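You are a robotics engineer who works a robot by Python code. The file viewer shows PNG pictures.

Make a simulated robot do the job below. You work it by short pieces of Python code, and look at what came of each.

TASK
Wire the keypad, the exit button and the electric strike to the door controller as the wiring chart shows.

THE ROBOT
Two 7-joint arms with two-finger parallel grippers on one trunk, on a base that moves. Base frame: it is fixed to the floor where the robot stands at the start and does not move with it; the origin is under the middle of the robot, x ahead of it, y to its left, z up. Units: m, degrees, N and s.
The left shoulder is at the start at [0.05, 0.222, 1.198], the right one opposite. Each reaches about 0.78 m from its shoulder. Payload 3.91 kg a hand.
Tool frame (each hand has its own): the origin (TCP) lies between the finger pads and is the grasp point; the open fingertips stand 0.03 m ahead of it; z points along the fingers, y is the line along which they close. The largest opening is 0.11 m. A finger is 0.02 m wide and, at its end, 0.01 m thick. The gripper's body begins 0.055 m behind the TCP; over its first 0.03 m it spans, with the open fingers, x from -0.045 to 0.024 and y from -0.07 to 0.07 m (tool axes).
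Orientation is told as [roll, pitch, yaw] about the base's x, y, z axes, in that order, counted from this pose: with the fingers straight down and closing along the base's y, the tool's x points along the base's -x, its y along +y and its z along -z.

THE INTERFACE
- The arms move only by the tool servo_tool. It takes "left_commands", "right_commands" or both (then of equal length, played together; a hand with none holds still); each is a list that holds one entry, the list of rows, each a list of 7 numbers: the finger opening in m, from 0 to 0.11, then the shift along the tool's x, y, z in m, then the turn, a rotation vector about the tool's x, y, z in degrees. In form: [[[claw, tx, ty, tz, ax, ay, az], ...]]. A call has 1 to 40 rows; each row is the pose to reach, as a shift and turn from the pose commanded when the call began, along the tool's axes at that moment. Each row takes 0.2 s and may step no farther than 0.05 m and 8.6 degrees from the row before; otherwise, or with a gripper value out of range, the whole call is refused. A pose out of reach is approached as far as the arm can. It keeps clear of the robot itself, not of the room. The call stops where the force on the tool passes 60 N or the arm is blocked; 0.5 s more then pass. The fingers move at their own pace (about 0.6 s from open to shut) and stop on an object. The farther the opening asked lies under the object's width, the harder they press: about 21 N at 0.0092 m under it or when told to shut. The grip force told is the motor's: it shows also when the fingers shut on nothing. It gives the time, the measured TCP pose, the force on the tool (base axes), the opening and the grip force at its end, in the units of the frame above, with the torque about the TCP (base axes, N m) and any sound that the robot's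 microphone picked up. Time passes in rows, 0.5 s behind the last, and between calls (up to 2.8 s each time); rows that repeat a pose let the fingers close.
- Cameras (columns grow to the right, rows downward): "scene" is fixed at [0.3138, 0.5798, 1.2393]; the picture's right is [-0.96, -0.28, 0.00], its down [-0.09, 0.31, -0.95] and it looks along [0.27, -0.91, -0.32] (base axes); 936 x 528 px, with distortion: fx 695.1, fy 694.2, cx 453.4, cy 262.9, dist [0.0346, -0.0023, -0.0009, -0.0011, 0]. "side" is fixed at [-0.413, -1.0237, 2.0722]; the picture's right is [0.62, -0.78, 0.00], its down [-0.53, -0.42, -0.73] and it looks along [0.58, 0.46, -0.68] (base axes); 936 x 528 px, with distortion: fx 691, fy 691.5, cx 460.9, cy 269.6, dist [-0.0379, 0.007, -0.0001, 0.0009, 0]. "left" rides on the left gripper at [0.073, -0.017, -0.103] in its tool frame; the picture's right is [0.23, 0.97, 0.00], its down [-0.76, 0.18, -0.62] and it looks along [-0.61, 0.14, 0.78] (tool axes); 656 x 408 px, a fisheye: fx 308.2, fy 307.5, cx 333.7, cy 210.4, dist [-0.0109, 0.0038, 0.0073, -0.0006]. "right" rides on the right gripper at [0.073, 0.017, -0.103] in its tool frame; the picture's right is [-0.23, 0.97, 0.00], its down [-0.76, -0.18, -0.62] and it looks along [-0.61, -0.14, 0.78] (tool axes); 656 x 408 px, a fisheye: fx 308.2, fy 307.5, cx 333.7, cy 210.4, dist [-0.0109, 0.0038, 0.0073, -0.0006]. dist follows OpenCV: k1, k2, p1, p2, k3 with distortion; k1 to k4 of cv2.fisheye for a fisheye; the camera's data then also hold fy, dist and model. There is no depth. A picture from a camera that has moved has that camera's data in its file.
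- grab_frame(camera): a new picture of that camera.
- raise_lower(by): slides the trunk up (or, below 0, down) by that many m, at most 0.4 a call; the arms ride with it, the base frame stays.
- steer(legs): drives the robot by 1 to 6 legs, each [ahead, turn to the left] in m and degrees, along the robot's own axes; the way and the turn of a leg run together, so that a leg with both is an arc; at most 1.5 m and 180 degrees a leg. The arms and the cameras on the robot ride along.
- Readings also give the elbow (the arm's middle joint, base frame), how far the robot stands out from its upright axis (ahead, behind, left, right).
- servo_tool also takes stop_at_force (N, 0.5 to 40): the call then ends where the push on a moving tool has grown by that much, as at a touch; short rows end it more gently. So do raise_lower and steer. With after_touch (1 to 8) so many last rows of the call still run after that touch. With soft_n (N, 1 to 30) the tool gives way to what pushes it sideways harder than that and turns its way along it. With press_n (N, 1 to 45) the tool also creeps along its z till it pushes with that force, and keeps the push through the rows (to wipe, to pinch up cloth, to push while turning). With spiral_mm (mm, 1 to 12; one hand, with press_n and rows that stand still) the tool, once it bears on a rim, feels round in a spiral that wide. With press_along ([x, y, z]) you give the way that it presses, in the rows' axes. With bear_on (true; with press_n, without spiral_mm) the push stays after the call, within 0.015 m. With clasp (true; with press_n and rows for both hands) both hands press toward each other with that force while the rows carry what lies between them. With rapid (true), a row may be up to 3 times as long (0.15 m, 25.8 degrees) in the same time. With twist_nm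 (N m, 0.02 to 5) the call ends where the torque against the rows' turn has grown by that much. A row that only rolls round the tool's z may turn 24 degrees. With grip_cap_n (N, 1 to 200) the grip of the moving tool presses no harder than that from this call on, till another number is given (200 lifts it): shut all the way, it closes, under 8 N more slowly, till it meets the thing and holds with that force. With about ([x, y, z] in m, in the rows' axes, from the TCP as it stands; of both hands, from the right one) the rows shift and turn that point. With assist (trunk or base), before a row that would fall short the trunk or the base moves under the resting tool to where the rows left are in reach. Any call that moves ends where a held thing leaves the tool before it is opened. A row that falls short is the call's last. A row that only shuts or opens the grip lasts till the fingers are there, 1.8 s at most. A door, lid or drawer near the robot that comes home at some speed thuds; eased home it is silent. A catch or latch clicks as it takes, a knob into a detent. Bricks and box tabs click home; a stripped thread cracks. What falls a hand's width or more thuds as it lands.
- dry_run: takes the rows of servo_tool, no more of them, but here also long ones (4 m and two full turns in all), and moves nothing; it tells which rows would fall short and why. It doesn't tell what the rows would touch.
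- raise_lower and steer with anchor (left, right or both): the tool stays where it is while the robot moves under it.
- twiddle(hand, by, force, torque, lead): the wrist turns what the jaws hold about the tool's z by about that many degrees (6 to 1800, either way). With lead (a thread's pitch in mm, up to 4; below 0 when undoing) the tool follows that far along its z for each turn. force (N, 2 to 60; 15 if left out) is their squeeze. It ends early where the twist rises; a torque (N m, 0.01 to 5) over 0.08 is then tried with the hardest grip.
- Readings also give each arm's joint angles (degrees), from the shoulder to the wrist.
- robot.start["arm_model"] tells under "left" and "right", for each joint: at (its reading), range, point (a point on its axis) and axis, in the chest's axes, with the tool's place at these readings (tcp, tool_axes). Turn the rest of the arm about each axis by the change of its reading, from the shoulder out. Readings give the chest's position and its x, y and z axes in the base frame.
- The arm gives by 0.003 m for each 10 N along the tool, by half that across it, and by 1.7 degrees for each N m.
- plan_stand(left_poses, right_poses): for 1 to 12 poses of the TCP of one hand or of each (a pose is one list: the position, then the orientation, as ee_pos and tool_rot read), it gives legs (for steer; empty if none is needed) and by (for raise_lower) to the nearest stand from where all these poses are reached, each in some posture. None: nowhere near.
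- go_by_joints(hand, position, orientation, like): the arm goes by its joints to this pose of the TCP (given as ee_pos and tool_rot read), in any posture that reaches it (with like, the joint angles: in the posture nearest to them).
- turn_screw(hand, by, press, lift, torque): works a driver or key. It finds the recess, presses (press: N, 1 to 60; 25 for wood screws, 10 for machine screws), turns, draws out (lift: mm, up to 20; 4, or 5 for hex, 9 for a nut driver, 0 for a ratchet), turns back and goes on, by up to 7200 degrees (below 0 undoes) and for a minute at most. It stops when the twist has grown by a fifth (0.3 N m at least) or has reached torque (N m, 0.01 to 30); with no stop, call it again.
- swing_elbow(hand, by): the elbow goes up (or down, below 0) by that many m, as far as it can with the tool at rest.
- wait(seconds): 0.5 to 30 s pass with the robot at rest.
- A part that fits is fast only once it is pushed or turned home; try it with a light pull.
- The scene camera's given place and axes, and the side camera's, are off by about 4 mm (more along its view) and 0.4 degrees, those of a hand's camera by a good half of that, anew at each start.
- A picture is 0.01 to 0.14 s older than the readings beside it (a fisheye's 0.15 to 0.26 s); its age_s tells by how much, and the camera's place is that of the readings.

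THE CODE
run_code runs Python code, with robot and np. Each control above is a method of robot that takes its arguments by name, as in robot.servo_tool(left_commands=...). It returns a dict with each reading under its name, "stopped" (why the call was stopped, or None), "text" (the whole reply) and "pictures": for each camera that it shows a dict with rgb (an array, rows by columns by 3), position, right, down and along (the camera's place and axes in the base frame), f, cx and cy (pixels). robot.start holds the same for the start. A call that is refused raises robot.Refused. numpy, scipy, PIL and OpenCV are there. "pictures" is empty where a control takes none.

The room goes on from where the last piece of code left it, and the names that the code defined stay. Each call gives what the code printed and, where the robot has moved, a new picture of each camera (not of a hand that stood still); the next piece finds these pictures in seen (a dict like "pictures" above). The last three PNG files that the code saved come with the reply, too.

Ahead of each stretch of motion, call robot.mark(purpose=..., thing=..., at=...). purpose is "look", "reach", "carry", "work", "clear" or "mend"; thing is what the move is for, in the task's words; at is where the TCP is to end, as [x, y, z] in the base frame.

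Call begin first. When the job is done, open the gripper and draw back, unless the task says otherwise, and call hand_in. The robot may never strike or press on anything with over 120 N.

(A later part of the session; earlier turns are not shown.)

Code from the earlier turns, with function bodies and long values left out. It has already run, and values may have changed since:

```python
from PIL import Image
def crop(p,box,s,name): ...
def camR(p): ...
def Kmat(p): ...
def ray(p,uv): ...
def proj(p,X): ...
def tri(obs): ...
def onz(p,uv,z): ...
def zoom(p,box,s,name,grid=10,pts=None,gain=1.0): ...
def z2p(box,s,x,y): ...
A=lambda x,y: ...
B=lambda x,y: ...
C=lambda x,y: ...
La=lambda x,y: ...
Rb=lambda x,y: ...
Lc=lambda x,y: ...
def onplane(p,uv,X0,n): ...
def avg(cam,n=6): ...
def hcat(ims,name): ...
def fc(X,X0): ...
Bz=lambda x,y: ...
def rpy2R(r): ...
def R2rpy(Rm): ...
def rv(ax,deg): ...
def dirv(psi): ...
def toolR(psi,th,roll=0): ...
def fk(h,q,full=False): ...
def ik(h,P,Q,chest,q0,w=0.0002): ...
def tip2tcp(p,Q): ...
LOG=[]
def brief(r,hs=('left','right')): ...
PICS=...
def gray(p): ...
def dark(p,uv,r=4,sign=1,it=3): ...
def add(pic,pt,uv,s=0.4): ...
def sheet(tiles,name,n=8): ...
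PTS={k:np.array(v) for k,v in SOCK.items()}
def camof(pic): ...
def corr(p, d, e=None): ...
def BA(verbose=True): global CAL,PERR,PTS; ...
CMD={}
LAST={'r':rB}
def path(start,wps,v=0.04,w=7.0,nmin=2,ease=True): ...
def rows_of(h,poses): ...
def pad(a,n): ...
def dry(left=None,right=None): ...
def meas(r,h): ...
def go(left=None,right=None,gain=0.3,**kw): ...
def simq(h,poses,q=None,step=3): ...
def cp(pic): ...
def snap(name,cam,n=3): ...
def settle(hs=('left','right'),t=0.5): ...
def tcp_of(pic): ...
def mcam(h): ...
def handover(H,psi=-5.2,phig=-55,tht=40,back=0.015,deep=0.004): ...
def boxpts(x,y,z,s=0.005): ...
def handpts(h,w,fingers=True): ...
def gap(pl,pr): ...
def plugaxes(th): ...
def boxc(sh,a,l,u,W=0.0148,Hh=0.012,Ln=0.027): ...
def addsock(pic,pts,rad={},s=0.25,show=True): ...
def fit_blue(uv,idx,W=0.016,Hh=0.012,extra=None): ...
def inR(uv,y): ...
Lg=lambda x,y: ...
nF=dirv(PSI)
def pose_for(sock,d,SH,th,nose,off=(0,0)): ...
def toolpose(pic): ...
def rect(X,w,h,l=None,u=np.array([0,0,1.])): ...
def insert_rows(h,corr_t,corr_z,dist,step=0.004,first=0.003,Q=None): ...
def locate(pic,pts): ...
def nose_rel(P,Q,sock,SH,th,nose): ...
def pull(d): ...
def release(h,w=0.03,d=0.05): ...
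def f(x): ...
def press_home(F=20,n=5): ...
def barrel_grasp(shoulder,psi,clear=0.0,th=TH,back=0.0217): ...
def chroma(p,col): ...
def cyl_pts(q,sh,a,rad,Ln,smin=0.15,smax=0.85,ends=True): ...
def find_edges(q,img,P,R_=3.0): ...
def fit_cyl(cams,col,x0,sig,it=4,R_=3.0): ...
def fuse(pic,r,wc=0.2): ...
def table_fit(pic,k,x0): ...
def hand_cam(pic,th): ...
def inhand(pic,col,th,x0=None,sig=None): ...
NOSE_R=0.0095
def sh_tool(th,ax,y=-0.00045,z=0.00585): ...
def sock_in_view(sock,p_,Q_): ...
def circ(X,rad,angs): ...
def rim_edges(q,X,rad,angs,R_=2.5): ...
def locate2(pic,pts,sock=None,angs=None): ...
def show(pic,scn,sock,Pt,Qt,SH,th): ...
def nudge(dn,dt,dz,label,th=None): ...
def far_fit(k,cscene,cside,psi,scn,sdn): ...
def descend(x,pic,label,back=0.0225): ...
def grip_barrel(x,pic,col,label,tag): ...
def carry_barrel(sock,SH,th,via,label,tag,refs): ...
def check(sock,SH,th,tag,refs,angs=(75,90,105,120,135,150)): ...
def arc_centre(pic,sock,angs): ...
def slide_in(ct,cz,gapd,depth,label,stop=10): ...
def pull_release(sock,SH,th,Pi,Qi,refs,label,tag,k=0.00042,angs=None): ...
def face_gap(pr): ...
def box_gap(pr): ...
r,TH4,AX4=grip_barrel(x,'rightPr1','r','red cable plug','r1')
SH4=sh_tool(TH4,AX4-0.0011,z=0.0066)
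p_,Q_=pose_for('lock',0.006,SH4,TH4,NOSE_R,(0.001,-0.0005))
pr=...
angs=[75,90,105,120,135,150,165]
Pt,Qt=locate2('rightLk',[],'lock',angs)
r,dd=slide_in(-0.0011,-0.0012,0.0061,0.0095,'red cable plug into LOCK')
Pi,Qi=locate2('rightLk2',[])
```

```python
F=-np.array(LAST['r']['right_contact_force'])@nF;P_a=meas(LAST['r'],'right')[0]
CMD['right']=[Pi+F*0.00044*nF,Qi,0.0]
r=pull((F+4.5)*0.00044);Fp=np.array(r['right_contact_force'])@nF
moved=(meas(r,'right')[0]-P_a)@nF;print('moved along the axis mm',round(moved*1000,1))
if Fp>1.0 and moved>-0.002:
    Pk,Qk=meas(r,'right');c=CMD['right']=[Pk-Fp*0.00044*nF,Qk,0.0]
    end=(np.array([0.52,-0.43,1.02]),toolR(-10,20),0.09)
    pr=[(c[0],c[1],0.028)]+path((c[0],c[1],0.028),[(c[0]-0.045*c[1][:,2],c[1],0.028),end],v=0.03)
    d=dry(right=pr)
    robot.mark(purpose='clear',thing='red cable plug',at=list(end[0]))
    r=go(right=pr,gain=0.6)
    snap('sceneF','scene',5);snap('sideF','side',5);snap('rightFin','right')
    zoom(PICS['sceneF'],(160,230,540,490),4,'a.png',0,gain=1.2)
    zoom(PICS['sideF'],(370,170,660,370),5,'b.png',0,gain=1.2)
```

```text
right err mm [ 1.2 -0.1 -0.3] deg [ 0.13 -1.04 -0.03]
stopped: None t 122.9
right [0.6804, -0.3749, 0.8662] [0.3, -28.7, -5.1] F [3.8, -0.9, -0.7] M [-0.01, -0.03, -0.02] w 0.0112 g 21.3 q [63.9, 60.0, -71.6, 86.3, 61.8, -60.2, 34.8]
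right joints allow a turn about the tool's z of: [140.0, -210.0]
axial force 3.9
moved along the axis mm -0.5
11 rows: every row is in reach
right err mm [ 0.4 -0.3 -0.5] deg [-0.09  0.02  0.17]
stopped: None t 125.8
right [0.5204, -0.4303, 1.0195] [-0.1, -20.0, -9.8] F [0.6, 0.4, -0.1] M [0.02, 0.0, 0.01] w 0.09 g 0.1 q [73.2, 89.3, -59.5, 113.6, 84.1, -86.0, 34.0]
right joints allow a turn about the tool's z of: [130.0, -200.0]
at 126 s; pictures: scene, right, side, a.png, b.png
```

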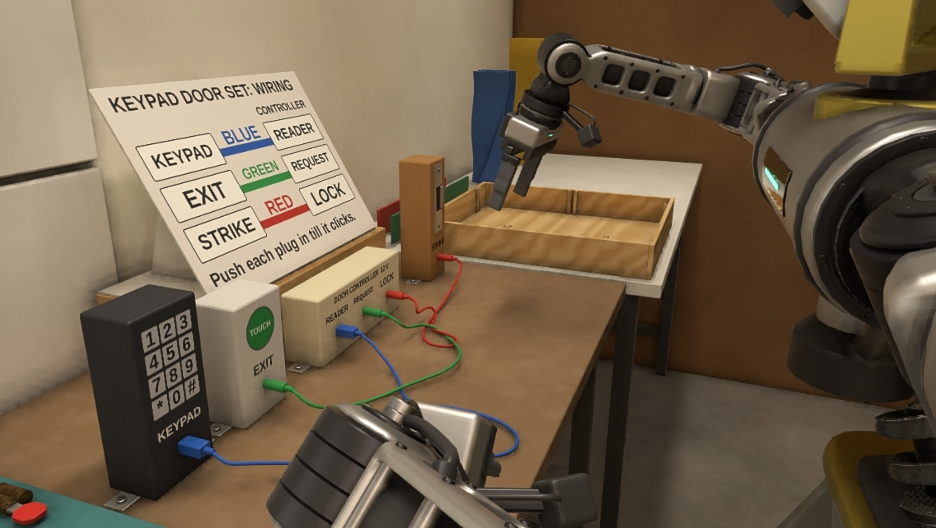

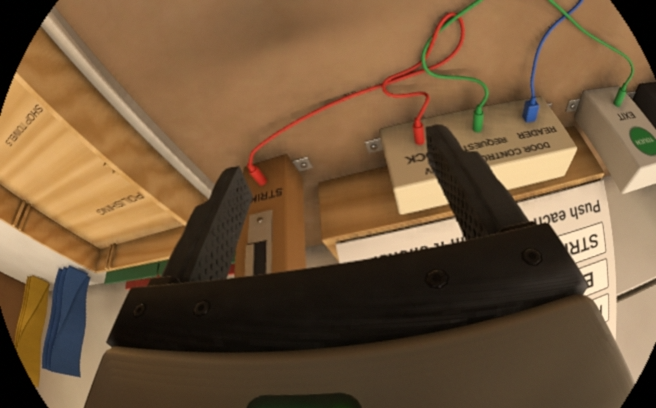

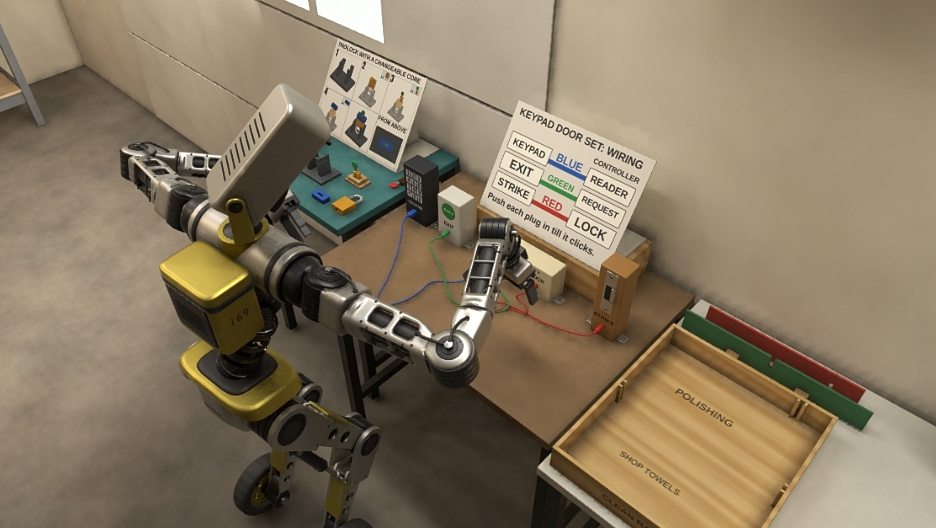

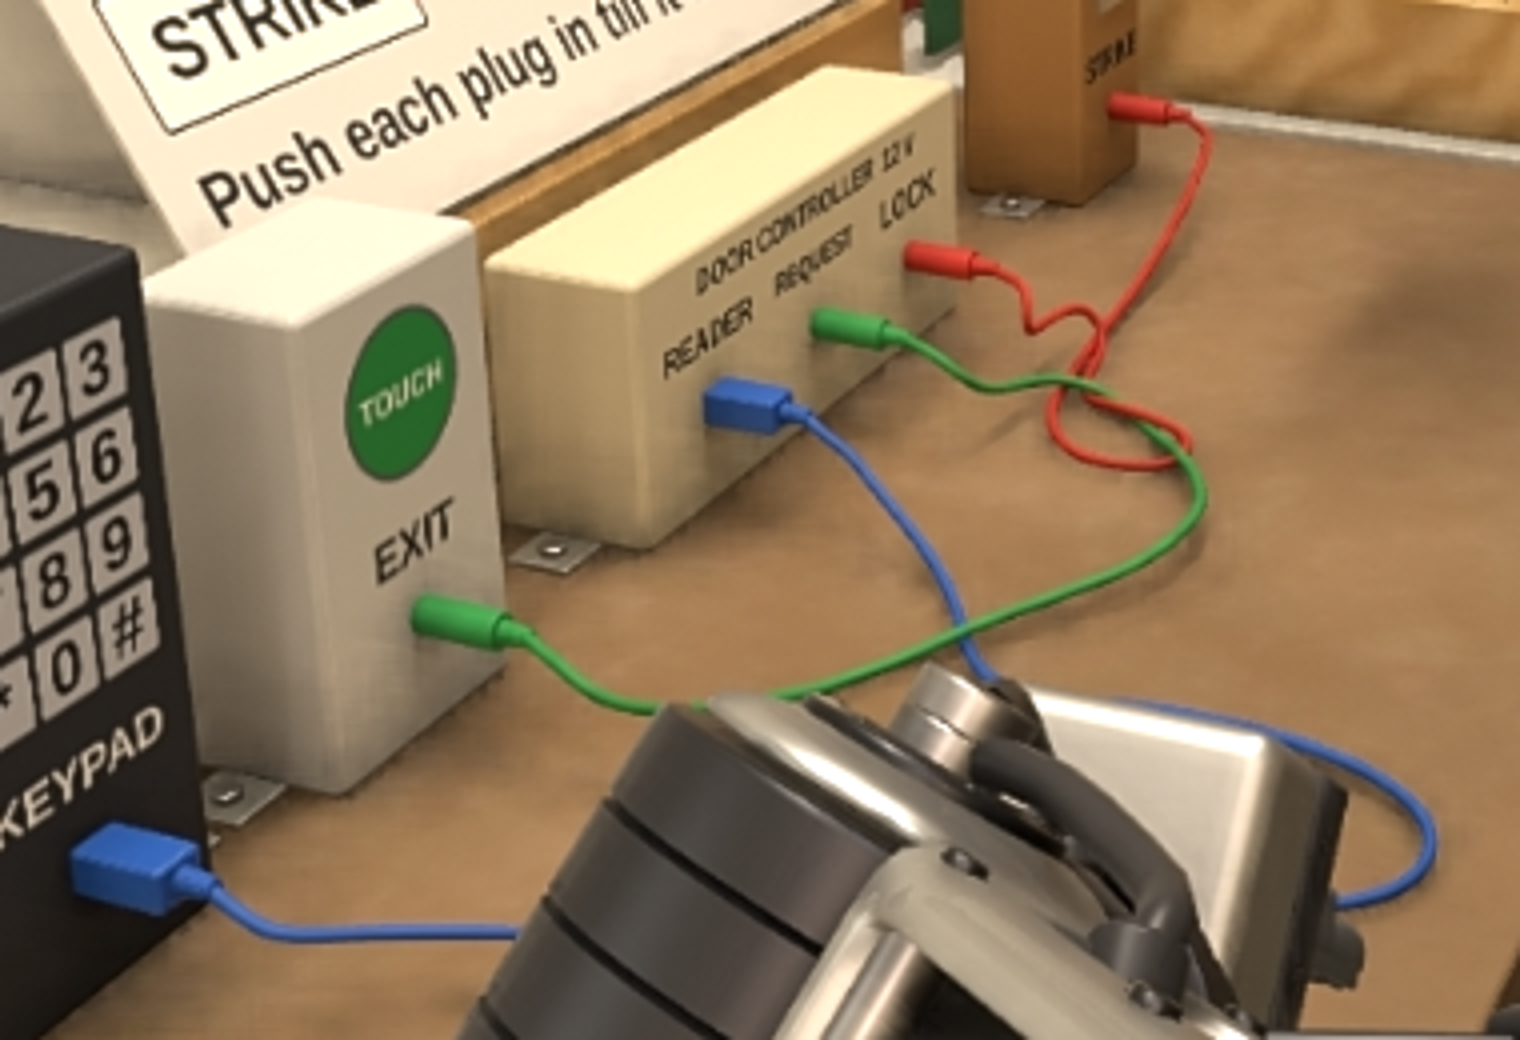

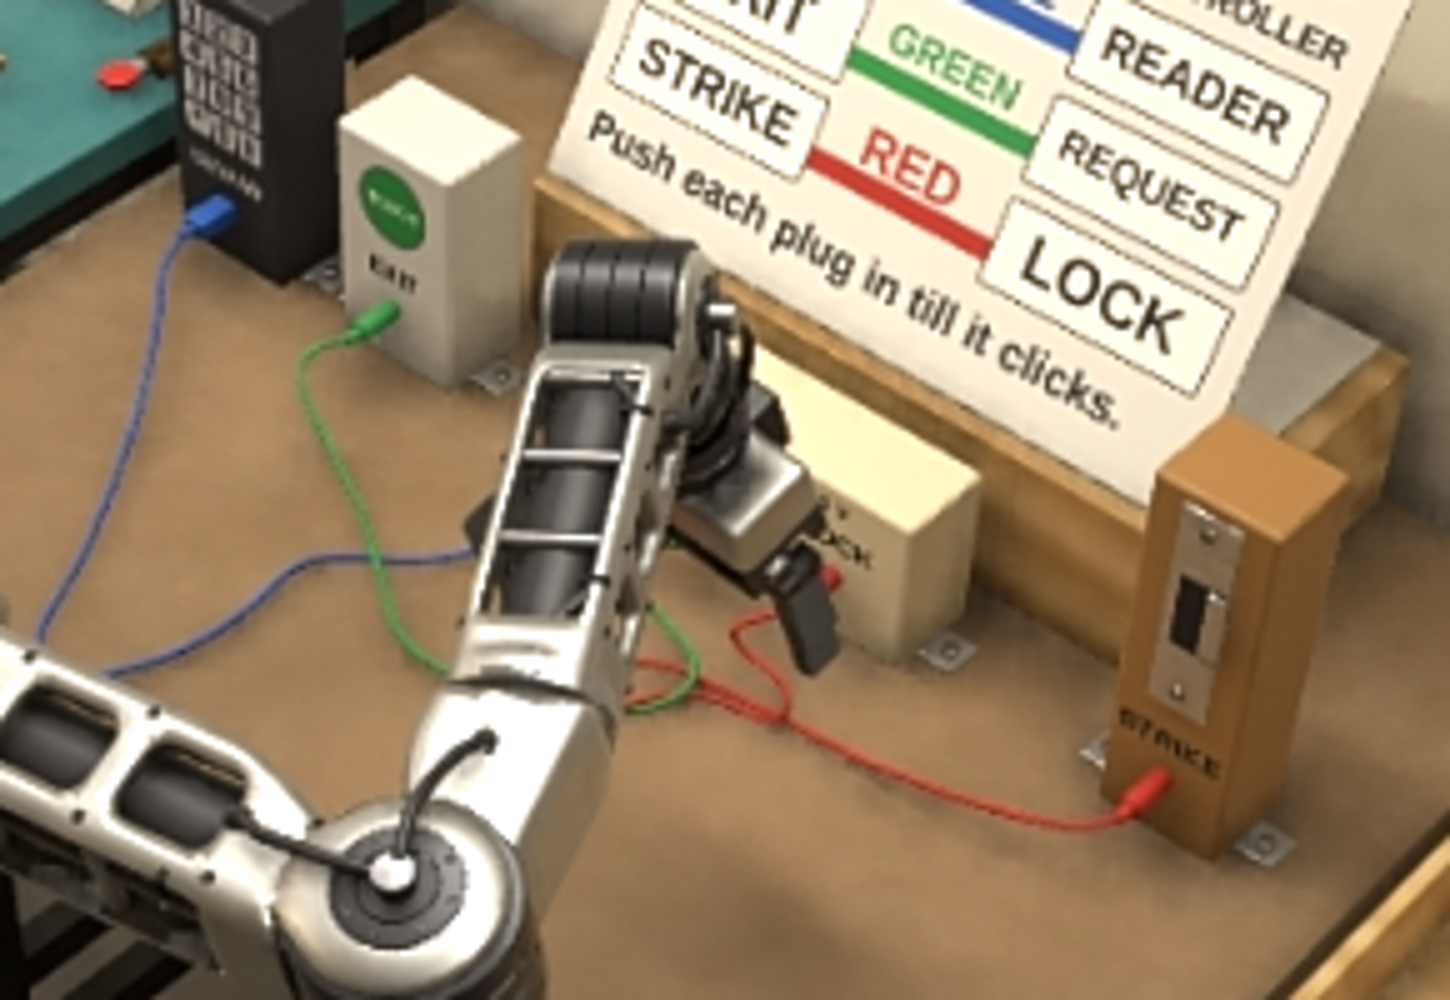

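```python
q=cp('sceneF');t=[]
for k in ('keypad','exit','reader','request','lock','strike'):
    X=PTS[k]
    pts=np.vstack([rect(X,.0158,.0118),rect(X-.027*nF,.0158,.0118)]) if k in('keypad','reader') else np.vstack([circ(X,.0058,[0,90,180,270]),circ(X-.0295*nF,.0058,[0,90,180,270])])
    c=proj(q,X).astype(int);t.append(zoom(PICS['sceneF'],(c[0]-10,c[1]-13,c[0]+34,c[1]+17),12,None,0,pts=proj(q,pts),gain=1.3))
sheet(t,'a.png',3)
ims=[]
for a,b in (('scene0','sceneF'),('side0','sideF')):
    A_=gray(PICS[a]);B_=gray(PICS[b]);B_=B_*np.median(A_)/np.median(B_);ims.append(Image.fromarray(np.clip(np.abs(A_-B_)*4,0,255).astype(np.uint8)).convert('RGB'))
sheet(ims,'b.png',1)
print([ (x['time'],x['heard']) for x in LOG if 'heard' in x])
```

```text
[(25.5, 'snap'), (48.9, 'snap'), (68.8, 'snap'), (87.3, 'snap'), (103.8, 'snap'), (122.0, 'snap')]
at 126 s; pictures: a.png, b.png
```

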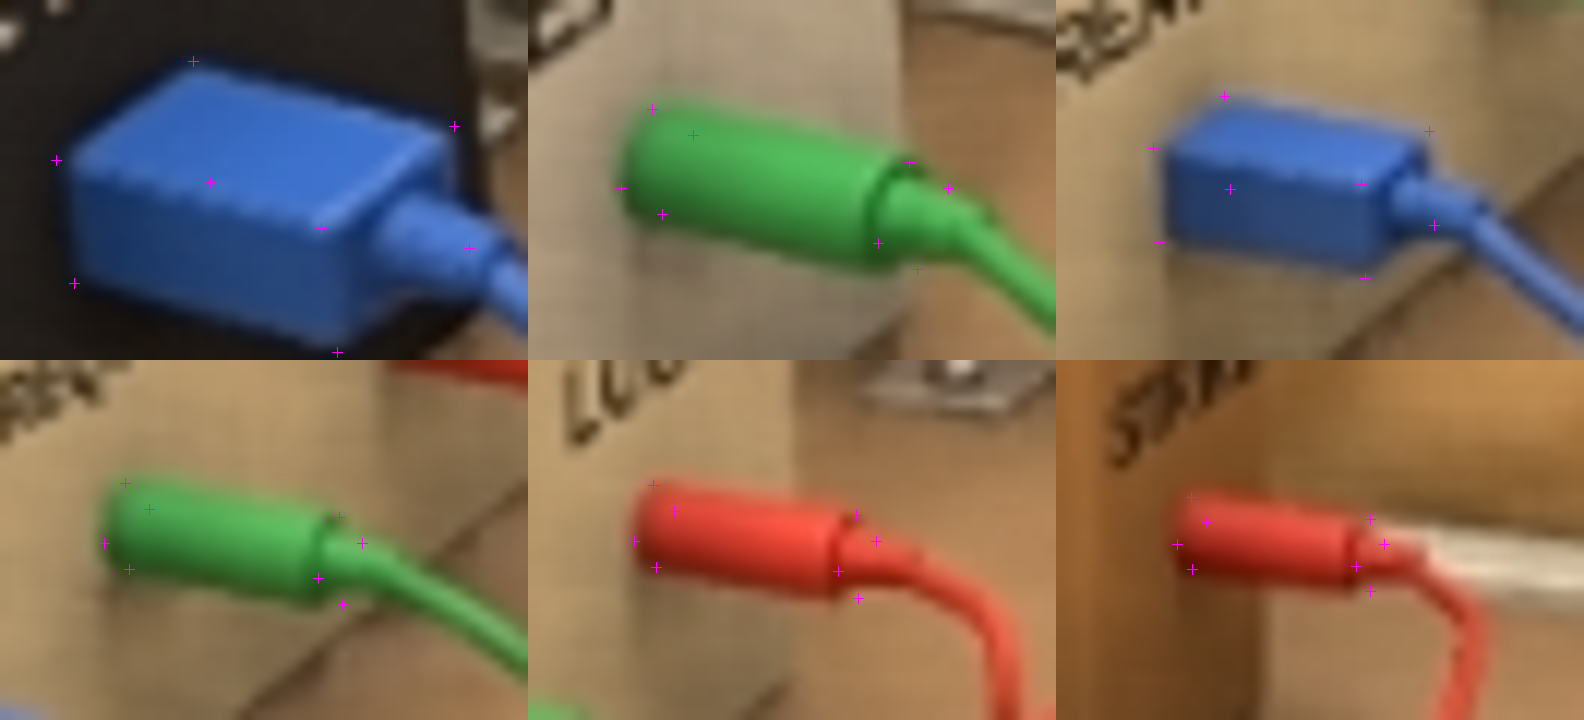

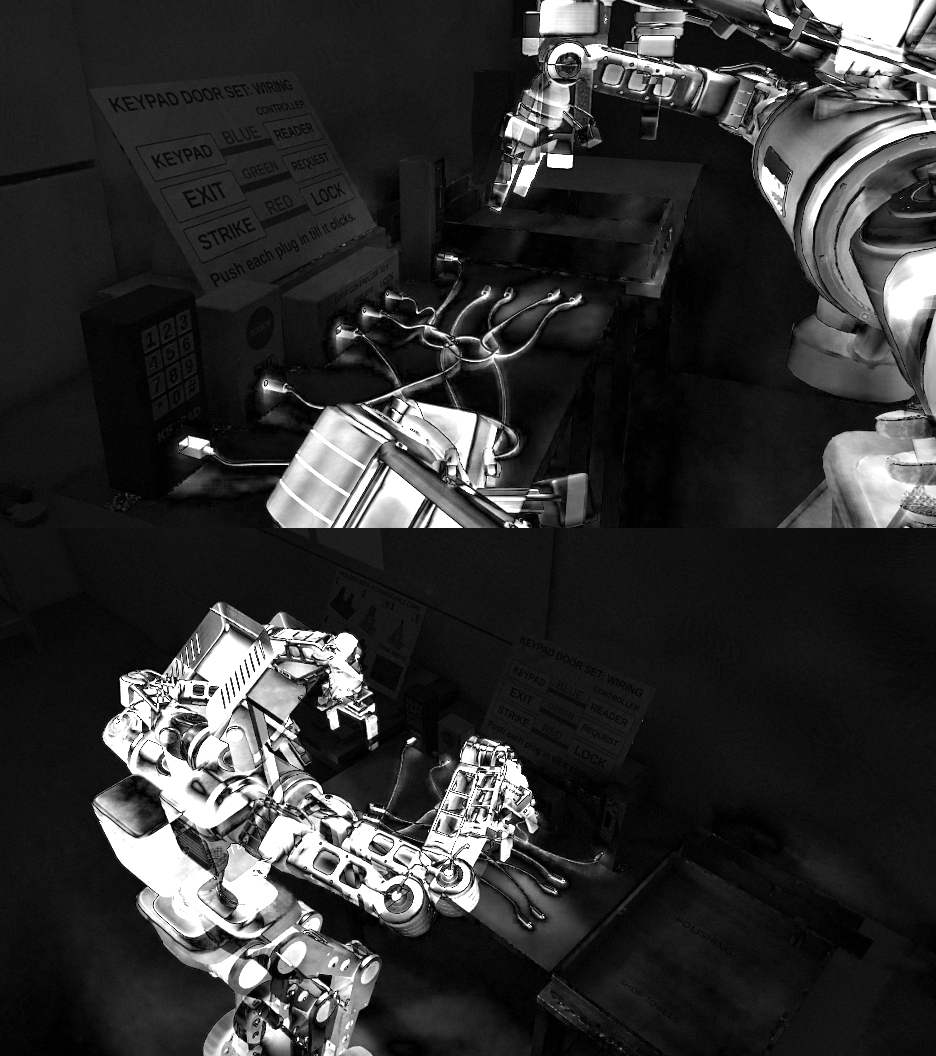

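Request:
hand_in()

```text
Handed in.
```

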